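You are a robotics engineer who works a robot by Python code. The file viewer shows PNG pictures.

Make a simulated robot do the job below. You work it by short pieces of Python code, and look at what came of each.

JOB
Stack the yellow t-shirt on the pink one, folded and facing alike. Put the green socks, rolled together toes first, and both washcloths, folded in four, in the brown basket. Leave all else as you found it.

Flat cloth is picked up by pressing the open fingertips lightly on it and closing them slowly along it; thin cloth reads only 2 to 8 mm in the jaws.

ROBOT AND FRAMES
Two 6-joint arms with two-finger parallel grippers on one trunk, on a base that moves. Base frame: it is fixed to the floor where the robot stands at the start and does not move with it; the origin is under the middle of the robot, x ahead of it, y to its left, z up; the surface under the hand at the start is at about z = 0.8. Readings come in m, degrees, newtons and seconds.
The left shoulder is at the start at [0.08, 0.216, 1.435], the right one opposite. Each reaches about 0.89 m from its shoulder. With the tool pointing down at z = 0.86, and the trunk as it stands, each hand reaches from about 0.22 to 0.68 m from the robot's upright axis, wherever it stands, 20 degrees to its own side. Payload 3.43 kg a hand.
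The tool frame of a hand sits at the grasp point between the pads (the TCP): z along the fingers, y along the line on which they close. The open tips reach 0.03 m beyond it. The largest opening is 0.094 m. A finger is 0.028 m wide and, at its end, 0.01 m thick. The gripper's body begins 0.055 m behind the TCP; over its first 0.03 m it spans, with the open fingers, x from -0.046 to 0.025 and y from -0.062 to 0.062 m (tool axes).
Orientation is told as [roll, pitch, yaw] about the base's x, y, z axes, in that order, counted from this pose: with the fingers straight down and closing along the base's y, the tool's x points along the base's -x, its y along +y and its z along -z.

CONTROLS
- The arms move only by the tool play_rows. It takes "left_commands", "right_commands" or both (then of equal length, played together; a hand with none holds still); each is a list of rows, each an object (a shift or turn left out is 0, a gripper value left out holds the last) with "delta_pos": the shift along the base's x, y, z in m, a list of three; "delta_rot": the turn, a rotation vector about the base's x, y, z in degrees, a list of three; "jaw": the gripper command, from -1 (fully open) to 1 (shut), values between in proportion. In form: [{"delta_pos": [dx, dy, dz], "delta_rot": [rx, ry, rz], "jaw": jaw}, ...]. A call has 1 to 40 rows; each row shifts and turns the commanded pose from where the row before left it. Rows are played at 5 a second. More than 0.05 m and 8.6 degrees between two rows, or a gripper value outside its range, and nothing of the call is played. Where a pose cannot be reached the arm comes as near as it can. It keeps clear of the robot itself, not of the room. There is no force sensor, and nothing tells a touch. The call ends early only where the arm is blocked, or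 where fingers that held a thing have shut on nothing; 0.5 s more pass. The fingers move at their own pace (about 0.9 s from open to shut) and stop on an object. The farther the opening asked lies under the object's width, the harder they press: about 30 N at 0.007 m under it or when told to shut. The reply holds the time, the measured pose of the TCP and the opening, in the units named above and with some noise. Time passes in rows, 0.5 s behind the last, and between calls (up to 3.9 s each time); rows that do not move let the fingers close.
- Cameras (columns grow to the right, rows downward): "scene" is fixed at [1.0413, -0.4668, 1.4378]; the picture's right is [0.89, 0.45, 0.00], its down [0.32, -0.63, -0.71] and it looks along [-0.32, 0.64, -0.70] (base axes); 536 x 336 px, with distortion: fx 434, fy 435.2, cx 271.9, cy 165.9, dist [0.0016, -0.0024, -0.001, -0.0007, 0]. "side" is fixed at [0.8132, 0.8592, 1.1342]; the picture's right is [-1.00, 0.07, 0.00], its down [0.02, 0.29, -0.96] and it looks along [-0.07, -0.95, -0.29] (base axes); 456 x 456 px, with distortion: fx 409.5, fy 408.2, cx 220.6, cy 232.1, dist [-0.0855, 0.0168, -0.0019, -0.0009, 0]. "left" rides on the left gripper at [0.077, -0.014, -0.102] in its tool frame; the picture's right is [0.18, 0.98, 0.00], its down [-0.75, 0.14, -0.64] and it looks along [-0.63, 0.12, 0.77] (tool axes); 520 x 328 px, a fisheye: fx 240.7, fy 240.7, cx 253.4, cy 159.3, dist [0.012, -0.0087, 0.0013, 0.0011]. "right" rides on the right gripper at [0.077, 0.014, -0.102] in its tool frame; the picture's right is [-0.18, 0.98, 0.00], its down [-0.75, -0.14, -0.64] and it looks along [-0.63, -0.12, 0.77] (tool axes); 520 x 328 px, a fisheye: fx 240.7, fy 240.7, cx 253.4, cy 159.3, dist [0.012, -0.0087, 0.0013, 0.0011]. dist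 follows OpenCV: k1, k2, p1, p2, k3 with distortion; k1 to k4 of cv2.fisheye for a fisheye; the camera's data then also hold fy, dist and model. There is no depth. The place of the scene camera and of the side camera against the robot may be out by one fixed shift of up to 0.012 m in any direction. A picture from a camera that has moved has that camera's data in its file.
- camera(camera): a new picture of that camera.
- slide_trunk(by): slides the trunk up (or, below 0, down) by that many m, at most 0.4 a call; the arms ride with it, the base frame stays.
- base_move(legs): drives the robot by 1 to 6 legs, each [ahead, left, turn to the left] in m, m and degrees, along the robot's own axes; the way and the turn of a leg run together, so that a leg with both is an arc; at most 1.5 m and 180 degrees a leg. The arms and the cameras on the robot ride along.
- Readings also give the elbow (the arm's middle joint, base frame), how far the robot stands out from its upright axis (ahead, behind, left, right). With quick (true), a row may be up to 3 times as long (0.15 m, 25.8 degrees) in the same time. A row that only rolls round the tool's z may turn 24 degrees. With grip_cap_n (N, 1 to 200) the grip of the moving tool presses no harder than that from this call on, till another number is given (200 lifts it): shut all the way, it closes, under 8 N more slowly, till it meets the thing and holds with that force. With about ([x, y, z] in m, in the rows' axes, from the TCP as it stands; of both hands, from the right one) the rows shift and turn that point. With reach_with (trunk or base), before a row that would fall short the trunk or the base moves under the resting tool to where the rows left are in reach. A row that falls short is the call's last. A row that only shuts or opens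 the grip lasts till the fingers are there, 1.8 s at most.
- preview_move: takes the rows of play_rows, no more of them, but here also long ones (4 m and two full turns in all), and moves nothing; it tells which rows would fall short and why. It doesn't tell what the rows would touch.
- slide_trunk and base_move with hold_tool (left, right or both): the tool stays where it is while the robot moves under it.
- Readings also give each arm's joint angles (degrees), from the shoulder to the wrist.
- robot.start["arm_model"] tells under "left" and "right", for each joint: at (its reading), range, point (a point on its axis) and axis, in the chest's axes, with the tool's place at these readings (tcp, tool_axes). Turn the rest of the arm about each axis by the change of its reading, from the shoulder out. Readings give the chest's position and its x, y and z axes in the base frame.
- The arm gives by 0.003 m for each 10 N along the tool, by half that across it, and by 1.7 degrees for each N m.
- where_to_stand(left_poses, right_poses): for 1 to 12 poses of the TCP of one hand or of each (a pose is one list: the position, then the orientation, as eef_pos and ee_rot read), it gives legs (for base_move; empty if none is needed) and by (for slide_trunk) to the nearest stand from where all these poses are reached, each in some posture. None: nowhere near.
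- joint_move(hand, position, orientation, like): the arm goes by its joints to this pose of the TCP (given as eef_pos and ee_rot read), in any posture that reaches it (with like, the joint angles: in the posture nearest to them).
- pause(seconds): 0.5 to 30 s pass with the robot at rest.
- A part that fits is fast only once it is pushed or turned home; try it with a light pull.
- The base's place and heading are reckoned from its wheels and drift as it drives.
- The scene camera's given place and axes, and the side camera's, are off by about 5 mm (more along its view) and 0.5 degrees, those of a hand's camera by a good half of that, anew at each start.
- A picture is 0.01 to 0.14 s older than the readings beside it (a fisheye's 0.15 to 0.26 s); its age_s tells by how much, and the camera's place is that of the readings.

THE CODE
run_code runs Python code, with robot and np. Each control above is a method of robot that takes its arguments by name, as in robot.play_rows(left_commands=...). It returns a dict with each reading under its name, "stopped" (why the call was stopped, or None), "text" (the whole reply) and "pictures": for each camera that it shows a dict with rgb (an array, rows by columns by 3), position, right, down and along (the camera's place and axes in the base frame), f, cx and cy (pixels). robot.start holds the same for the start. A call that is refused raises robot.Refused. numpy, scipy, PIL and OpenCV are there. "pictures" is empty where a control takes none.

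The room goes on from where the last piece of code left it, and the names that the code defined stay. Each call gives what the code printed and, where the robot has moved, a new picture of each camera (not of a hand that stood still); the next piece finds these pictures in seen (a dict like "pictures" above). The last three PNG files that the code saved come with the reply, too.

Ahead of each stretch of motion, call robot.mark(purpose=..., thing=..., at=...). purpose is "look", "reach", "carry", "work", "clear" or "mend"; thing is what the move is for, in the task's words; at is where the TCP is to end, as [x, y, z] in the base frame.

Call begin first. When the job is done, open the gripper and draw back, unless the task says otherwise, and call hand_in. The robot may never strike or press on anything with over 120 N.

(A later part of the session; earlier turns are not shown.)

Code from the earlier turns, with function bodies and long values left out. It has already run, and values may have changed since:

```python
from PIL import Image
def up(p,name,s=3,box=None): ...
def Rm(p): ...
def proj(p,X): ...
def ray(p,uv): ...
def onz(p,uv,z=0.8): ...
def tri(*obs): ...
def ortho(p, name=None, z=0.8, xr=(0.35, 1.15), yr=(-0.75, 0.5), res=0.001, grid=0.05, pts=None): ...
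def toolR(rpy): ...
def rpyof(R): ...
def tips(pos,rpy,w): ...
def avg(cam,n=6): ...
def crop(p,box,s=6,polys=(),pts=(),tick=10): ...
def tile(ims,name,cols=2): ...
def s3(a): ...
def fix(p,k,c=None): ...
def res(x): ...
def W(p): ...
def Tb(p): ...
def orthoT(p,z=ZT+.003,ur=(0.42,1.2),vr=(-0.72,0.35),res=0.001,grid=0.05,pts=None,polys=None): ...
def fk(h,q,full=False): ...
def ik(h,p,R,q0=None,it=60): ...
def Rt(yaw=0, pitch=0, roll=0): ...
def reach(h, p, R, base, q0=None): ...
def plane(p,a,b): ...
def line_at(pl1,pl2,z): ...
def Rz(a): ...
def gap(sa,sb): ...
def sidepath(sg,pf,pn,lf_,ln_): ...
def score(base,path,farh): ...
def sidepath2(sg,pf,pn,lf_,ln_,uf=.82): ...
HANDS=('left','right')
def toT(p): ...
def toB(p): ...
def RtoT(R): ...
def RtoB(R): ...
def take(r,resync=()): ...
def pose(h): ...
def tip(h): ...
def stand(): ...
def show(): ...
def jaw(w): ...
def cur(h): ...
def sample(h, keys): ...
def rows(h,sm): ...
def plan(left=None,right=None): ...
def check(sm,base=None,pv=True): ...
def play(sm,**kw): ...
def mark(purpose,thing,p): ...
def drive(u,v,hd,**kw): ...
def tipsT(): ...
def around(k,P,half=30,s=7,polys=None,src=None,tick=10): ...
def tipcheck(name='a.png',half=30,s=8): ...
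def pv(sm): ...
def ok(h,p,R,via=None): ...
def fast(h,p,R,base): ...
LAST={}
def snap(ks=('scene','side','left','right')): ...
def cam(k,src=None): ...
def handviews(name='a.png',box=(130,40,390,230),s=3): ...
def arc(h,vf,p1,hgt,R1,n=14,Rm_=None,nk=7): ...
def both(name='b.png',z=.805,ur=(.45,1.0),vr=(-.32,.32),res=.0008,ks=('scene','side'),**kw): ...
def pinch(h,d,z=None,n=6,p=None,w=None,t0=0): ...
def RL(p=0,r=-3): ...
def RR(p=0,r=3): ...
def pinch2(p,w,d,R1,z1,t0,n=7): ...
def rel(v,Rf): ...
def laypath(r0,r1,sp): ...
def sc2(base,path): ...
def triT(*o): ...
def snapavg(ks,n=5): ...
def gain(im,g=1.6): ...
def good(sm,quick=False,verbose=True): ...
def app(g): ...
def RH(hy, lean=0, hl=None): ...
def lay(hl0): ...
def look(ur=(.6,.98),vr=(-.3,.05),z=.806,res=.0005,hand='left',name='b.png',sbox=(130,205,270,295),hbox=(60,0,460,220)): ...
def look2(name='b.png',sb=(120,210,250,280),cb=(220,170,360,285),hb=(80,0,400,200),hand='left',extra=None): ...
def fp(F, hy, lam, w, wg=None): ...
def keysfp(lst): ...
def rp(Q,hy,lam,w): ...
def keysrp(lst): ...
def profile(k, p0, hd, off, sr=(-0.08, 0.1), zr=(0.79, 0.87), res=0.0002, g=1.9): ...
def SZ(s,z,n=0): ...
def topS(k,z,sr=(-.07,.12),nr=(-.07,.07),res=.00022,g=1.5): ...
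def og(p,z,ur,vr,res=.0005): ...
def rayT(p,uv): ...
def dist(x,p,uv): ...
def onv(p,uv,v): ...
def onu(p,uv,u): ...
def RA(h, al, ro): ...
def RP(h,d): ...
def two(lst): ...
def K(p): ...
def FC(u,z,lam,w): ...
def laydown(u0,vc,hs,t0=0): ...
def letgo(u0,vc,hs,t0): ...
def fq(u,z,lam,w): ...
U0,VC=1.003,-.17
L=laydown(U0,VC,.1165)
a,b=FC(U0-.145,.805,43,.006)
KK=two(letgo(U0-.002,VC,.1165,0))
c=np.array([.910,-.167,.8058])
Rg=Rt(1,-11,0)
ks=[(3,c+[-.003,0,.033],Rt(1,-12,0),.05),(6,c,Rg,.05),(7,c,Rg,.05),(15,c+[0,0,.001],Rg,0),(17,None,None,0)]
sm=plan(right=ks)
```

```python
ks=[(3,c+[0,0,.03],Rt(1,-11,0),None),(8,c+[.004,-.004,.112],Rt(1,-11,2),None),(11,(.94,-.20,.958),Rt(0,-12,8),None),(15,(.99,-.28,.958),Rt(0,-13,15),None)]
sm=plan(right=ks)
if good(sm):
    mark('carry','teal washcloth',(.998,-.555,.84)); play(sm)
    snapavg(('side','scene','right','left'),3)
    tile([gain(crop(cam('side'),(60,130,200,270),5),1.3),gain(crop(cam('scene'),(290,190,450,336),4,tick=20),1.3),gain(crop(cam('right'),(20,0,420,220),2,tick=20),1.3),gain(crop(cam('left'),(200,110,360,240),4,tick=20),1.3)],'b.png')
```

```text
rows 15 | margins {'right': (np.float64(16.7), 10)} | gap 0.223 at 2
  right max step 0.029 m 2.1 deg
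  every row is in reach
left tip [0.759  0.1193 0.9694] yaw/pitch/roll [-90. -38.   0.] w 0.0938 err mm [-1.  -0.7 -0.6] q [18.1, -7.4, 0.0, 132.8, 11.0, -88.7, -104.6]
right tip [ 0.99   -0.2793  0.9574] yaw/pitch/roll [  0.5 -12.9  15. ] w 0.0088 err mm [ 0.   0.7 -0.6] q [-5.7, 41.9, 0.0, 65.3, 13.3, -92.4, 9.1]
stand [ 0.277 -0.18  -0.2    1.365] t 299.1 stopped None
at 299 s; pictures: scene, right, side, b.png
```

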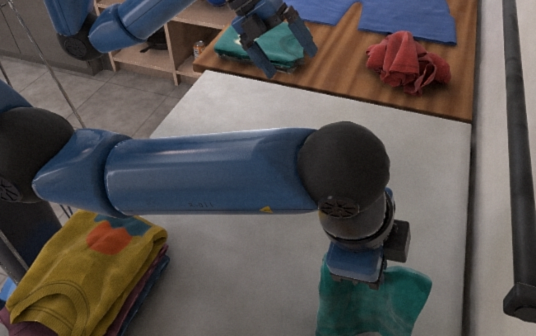

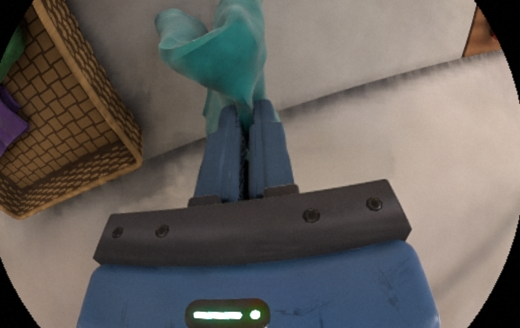

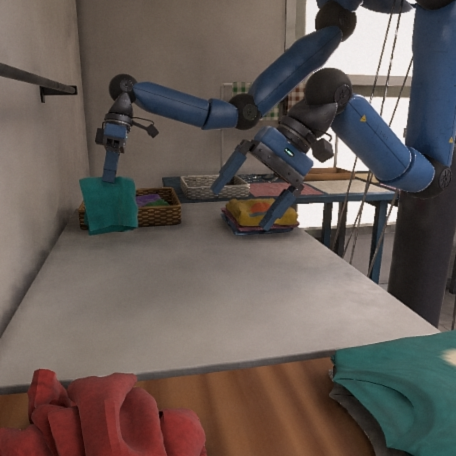

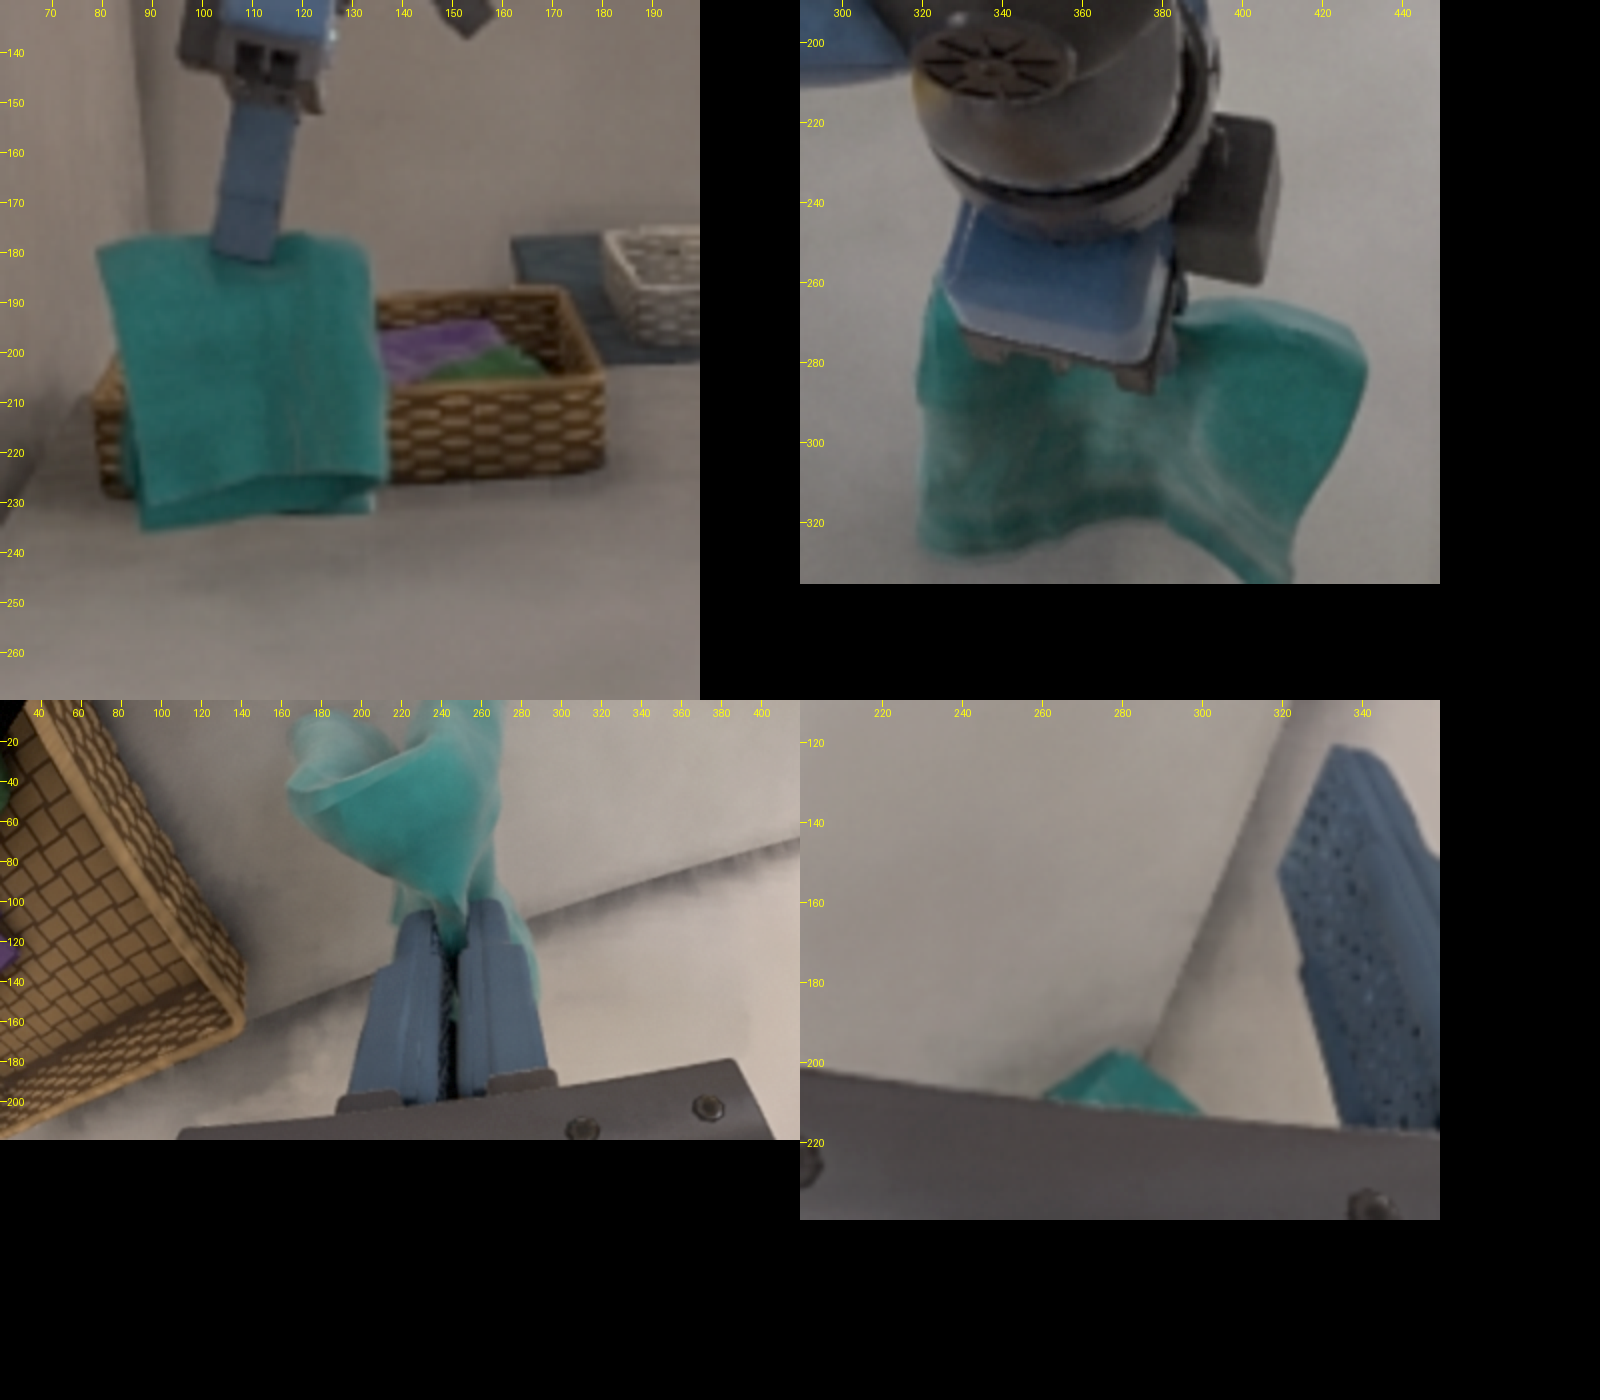

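```python
def RB(be,ph): return Rt(0,-be,ph)
ks=[(4,(.998,-.355,.936),RB(14,20),None),(8,(.999,-.43,.914),RB(15,22),None),(12,(.999,-.497,.886),RB(18,17),None),(16,(.998,-.542,.856),RB(20,10),None),(19,(.998,-.552,.838),RB(21,8),None)]
sm=plan(right=ks)
print([round(fast('right',p-.03*R[:,2],R,stand())[2][4],3) for p,R,w in sm['right']])
if good(sm):
    play(sm)
    snapavg(('side','right'),3)
    tile([gain(crop(cam('side'),(60,140,200,250),6),1.4),gain(crop(cam('right'),(60,0,500,240),2,tick=20),1.5)],'b.png')
```

```text
[np.float64(0.615), np.float64(0.618), np.float64(0.621), np.float64(0.625), np.float64(0.628), np.float64(0.632), np.float64(0.636), np.float64(0.641), np.float64(0.643), np.float64(0.646), np.float64(0.649), np.float64(0.651), np.float64(0.654), np.float64(0.656), np.float64(0.658), np.float64(0.659), np.float64(0.662), np.float64(0.664), np.float64(0.665)]
rows 19 | margins {'right': (np.float64(9.4), 19)} | gap 0.311 at 1
  right max step 0.020 m 1.8 deg
  every row is in reach
left tip [0.7591 0.119  0.9694] yaw/pitch/roll [-90. -38.   0.] w 0.0938 err mm [-0.9 -1.  -0.6] q [18.1, -7.4, 0.0, 132.8, 11.0, -88.7, -104.6]
right tip [ 0.9986 -0.5518  0.8368] yaw/pitch/roll [  0.2 -21.    8.4] w 0.0085 err mm [ 0.6  0.  -1.2] q [18.5, 44.0, 0.0, 38.9, 15.5, -65.9, -21.5]
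stand [ 0.277 -0.18  -0.2    1.365] t 307.5 stopped None
at 307 s; pictures: scene, right, side, b.png
```

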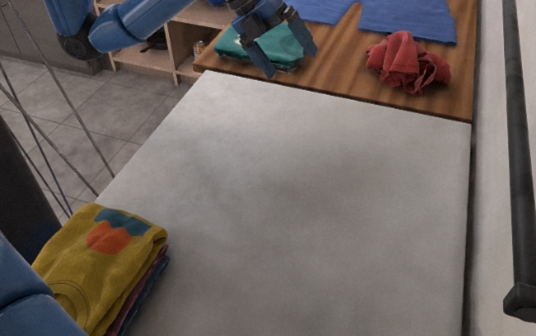

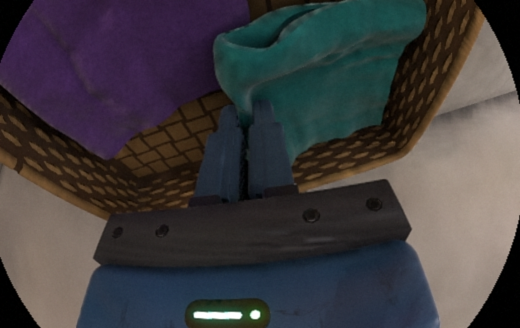

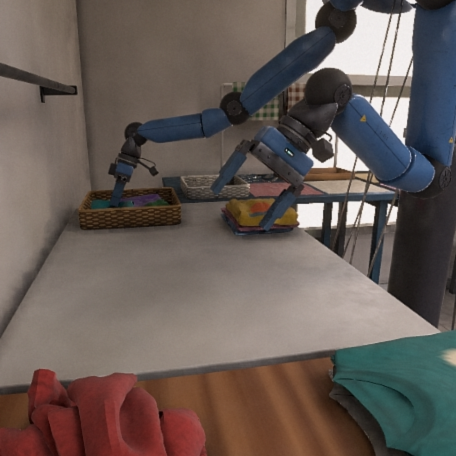

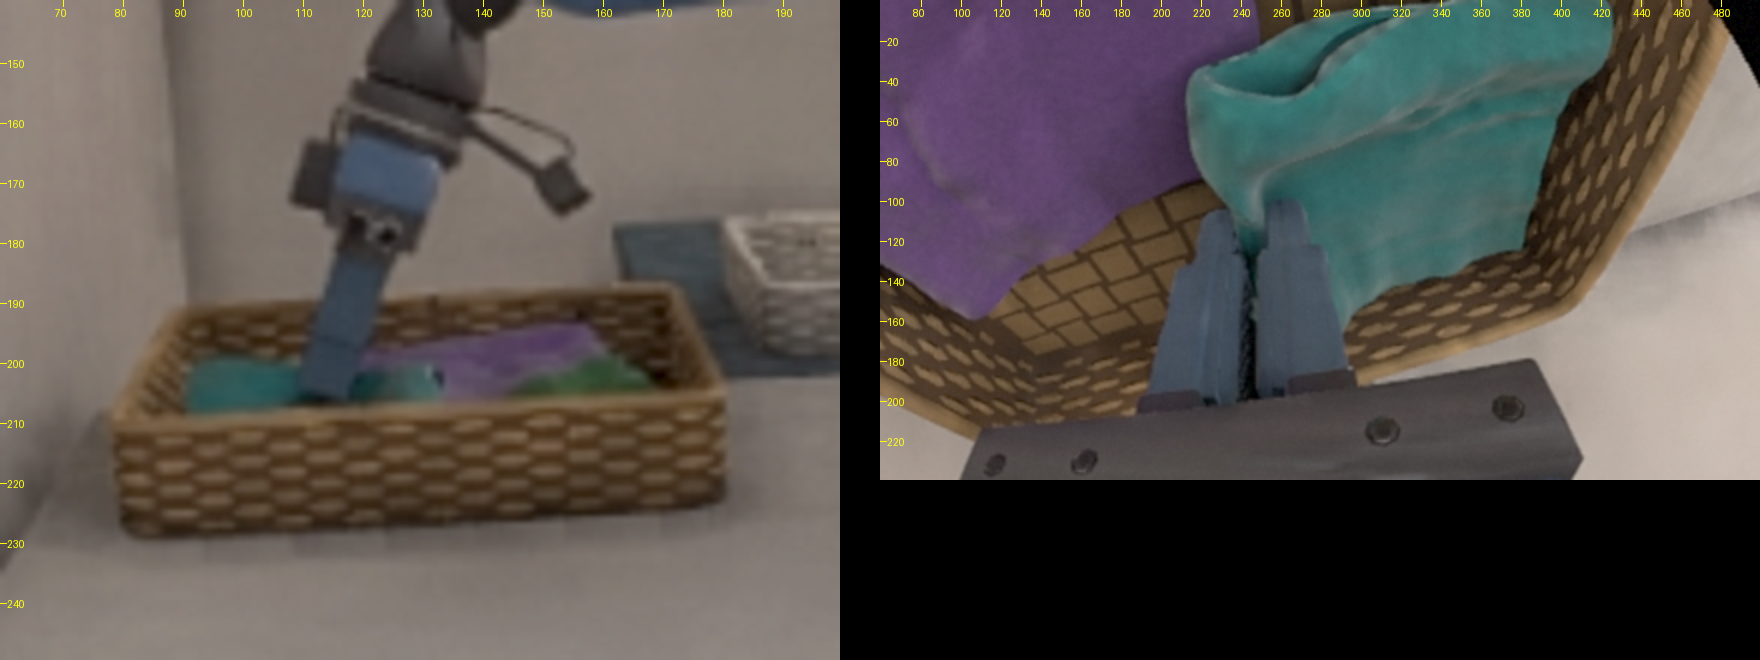

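```python
ks=[(2,(.998,-.561,.840),RB(21,8),.026),(5,(.994,-.578,.862),RB(22,7),.032),(8,(.982,-.577,.905),RB(22,5),.05),(12,(.955,-.55,.975),RB(22,2),.08)]
sm=plan(right=ks)
if good(sm):
    mark('clear','teal washcloth',ks[-1][1]); play(sm)
    snapavg(('side','right'),6); HB4=cam('right')
    tile([gain(crop(cam('side'),(70,160,200,240),7),1.5),gain(crop(HB4,(100,0,420,200),3,tick=20),1.6),gain(orthoT(HB4,z=.825,ur=(.78,1.1),vr=(-.72,-.40),res=.0005,grid=.02),1.6)],'b.png')
```

```text
rows 12 | margins {'right': (np.float64(8.7), 2)} | gap 0.311 at 1
  right max step 0.023 m 0.8 deg
  every row is in reach
left tip [0.759  0.1192 0.9694] yaw/pitch/roll [-90. -38.   0.] w 0.0938 err mm [-1.  -0.8 -0.6] q [18.1, -7.4, 0.0, 132.8, 11.0, -88.7, -104.6]
right tip [ 0.9552 -0.5492  0.9744] yaw/pitch/roll [  0.1 -21.8   2.4] w 0.0796 err mm [ 0.3  0.6 -0.6] q [17.5, 34.4, 0.0, 81.6, 8.6, -95.6, -15.0]
stand [ 0.277 -0.18  -0.2    1.365] t 310.3 stopped None
at 310 s; pictures: scene, right, side, b.png
```

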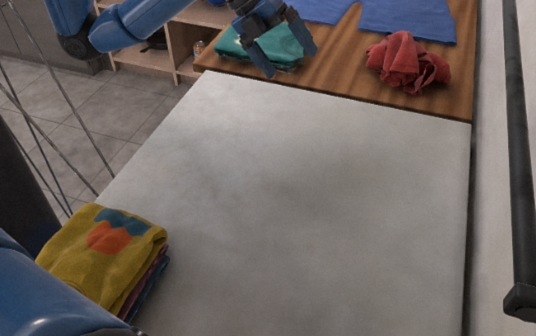

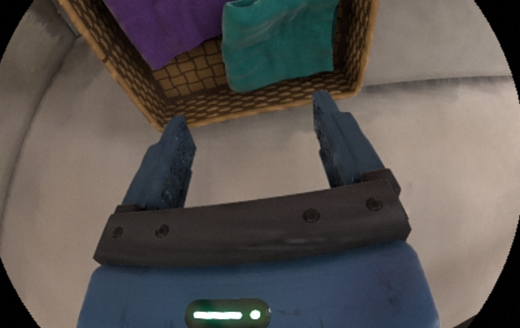

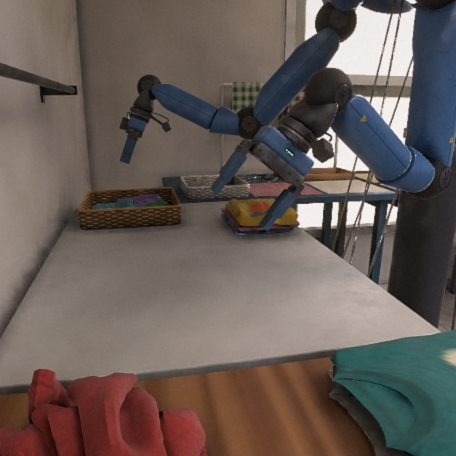

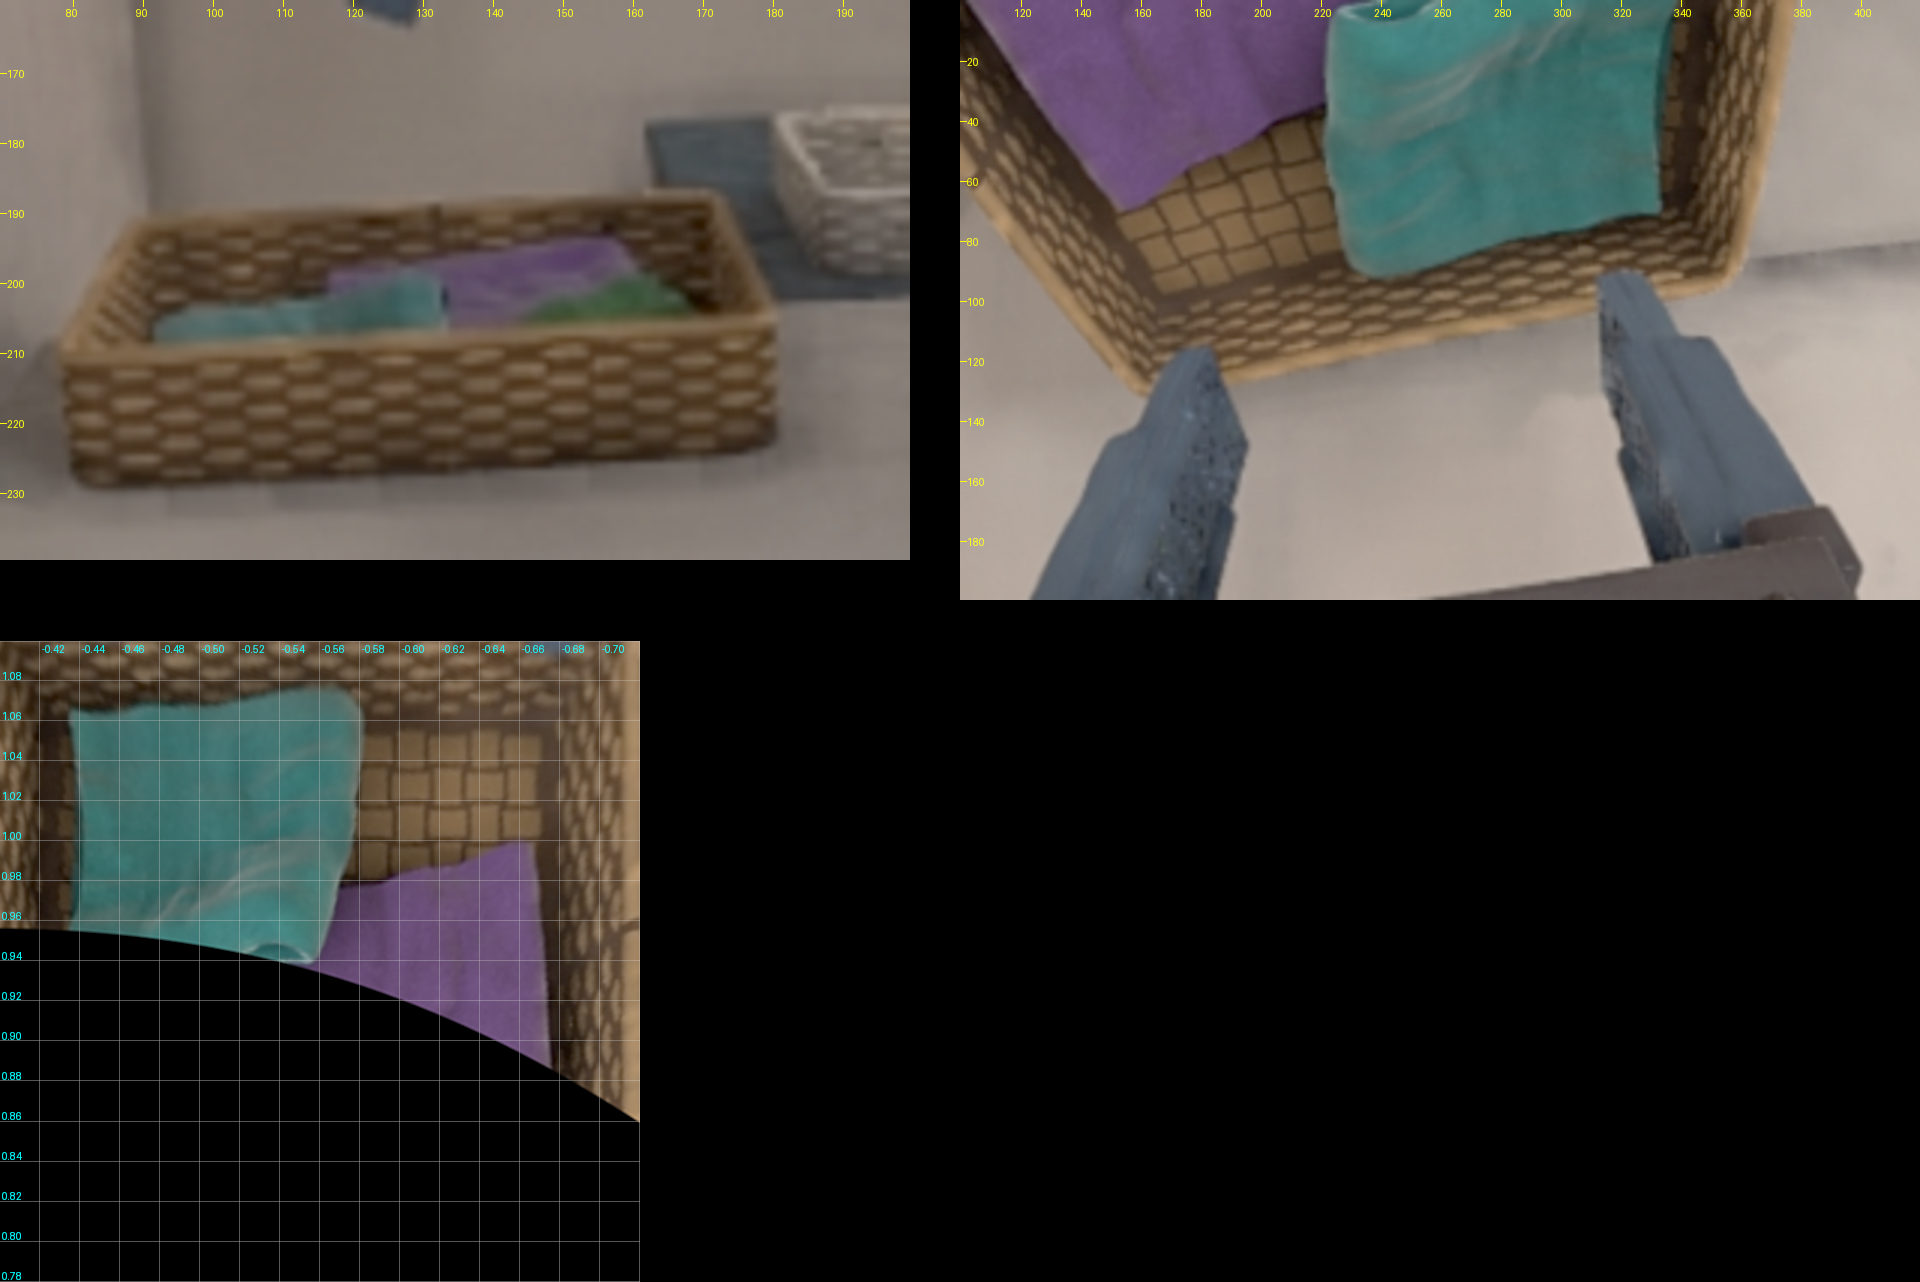

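```python
ks=[(8,(.805,-.55,1.0),RB(27,0),.094)]
sm=plan(right=ks)
if good(sm):
    mark('clear','teal washcloth',ks[-1][1]); play(sm)
    snapavg(('side','right','scene','left'),8); HB5=cam('right')
    tile([gain(crop(HB5,(110,0,380,160),4,tick=20),1.7),gain(orthoT(HB5,z=.825,ur=(.78,1.1),vr=(-.72,-.40),res=.0005,grid=.02),1.7),gain(crop(cam('scene'),(0,180,200,336),4,tick=20),1.4),gain(crop(cam('side'),(200,180,320,250),8),1.3)],'b.png')
```

```text
rows 8 | margins {'right': (np.float64(7.4), 8)} | gap 0.311 at 1
  right max step 0.019 m 0.7 deg
  every row is in reach
left tip [0.7587 0.1191 0.9697] yaw/pitch/roll [-90.  -38.1   0. ] w 0.0938 err mm [-1.4 -0.9 -0.3] q [18.1, -7.4, 0.0, 132.8, 11.0, -88.7, -104.6]
right tip [ 0.8051 -0.5497  0.9992] yaw/pitch/roll [  0.1 -27.    0.1] w 0.0935 err mm [ 0.1  0.3 -0.8] q [24.1, 12.9, 0.0, 119.8, 11.3, -107.5, -18.5]
stand [ 0.276 -0.18  -0.2    1.365] t 312.4 stopped None
at 312 s; pictures: scene, right, side
```

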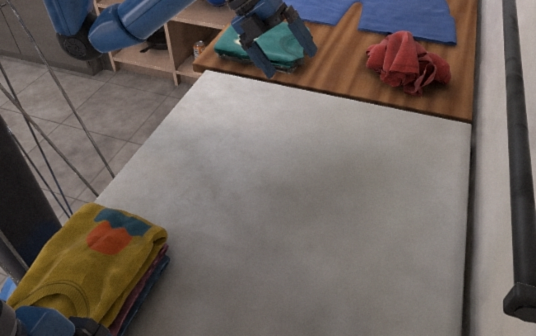

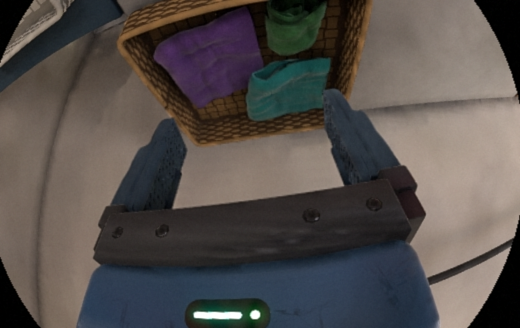

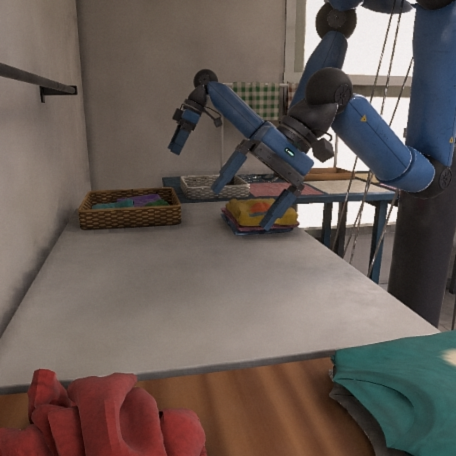

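View /workdir/runs/start0/b.png

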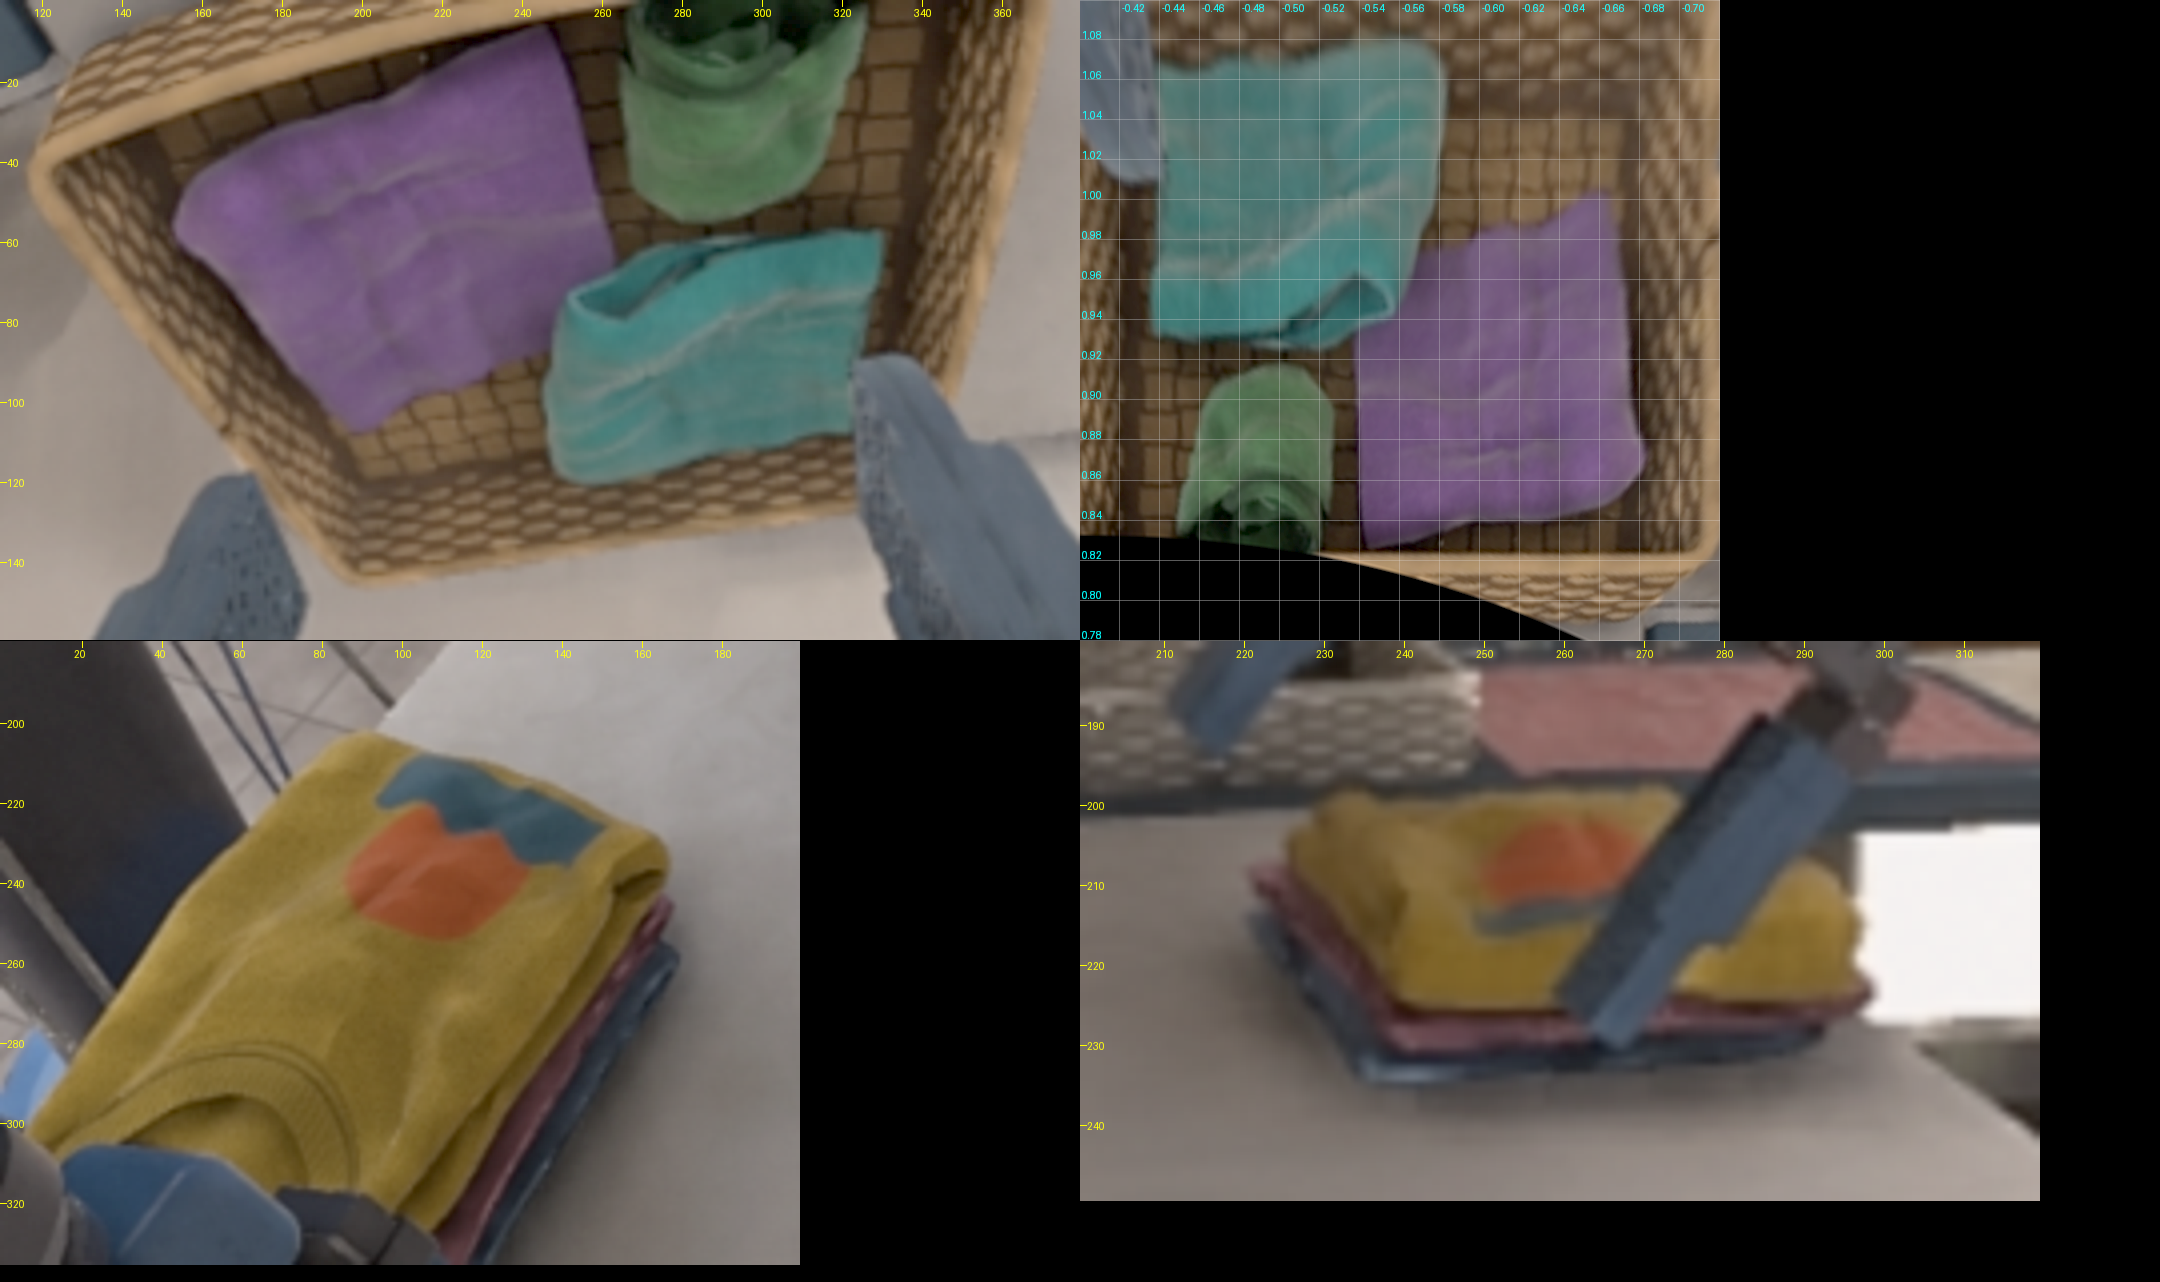

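```python
st=robot.start['pictures']; print(list(st))
up=lambda a,s=2: Image.fromarray(a).resize((a.shape[1]*s,a.shape[0]*s),Image.BICUBIC)
tile([up(st['scene']['rgb']),up(LAST['scene']['rgb']),up(st['side']['rgb']),up(LAST['side']['rgb'])],'c.png')
```

```text
['scene', 'right', 'left', 'side']
at 312 s; pictures: none, as the robot has not moved
```

View /workdir/runs/start0/c.png

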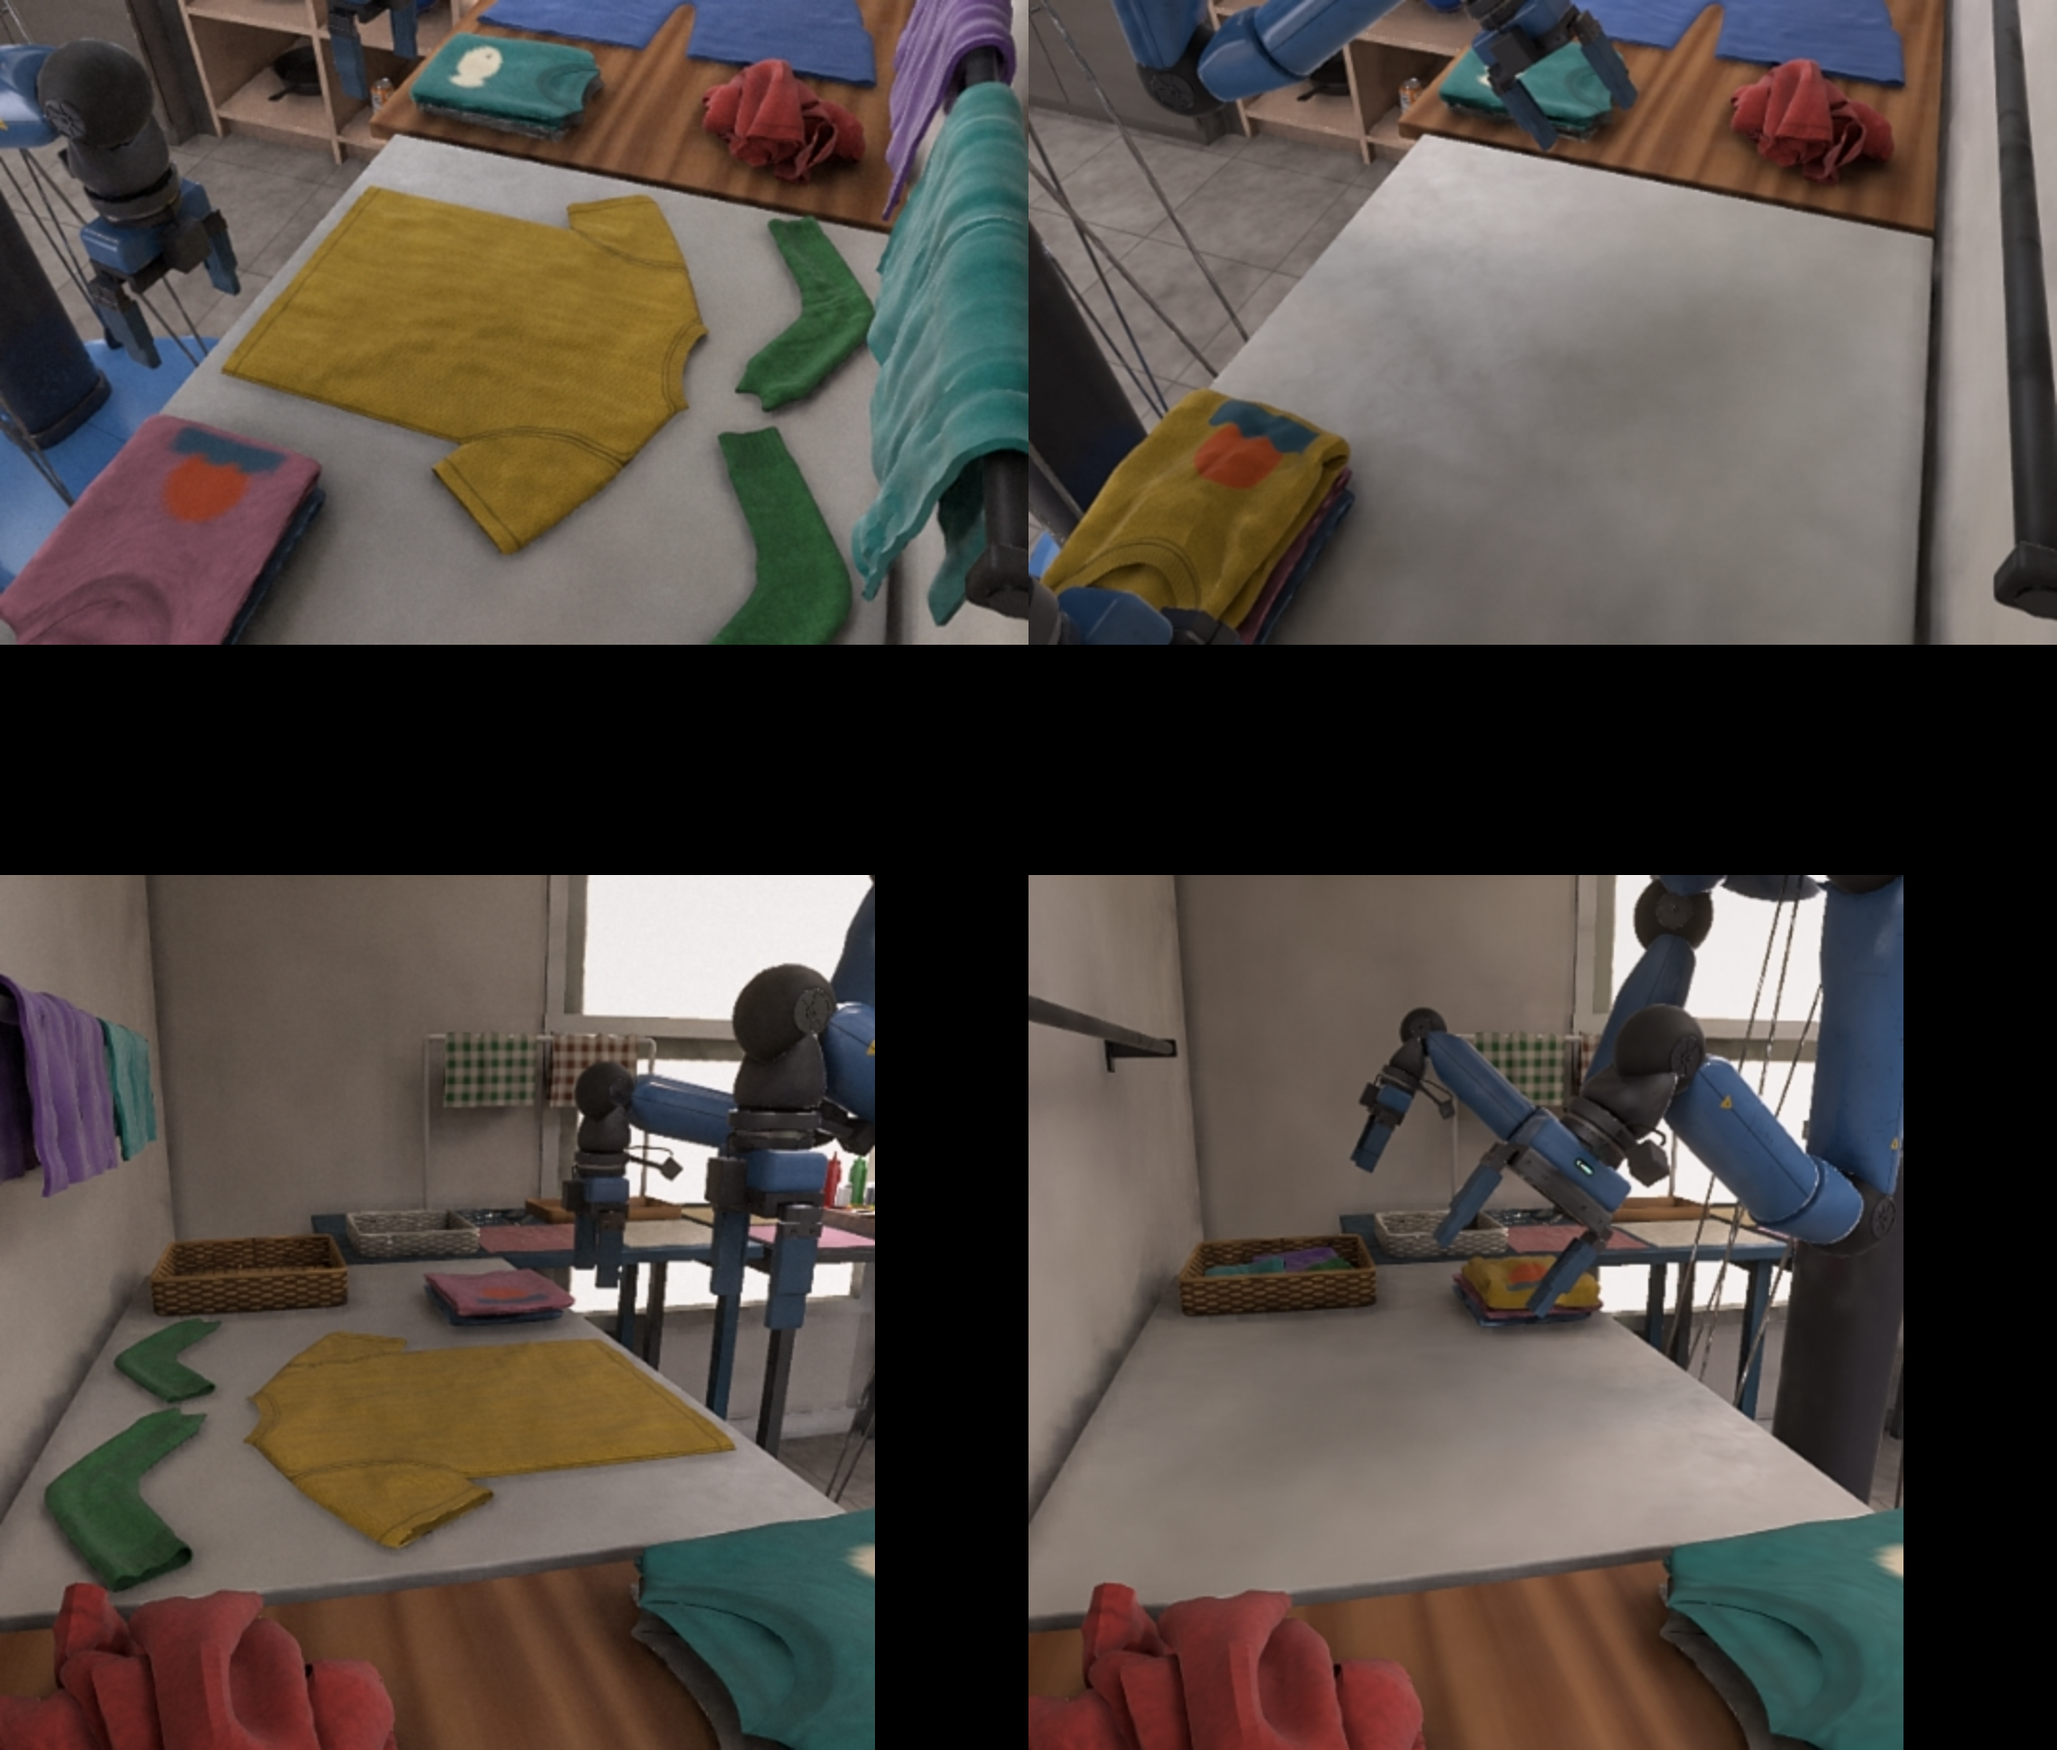

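Request:
hand_in()

```text
Handed in.
```

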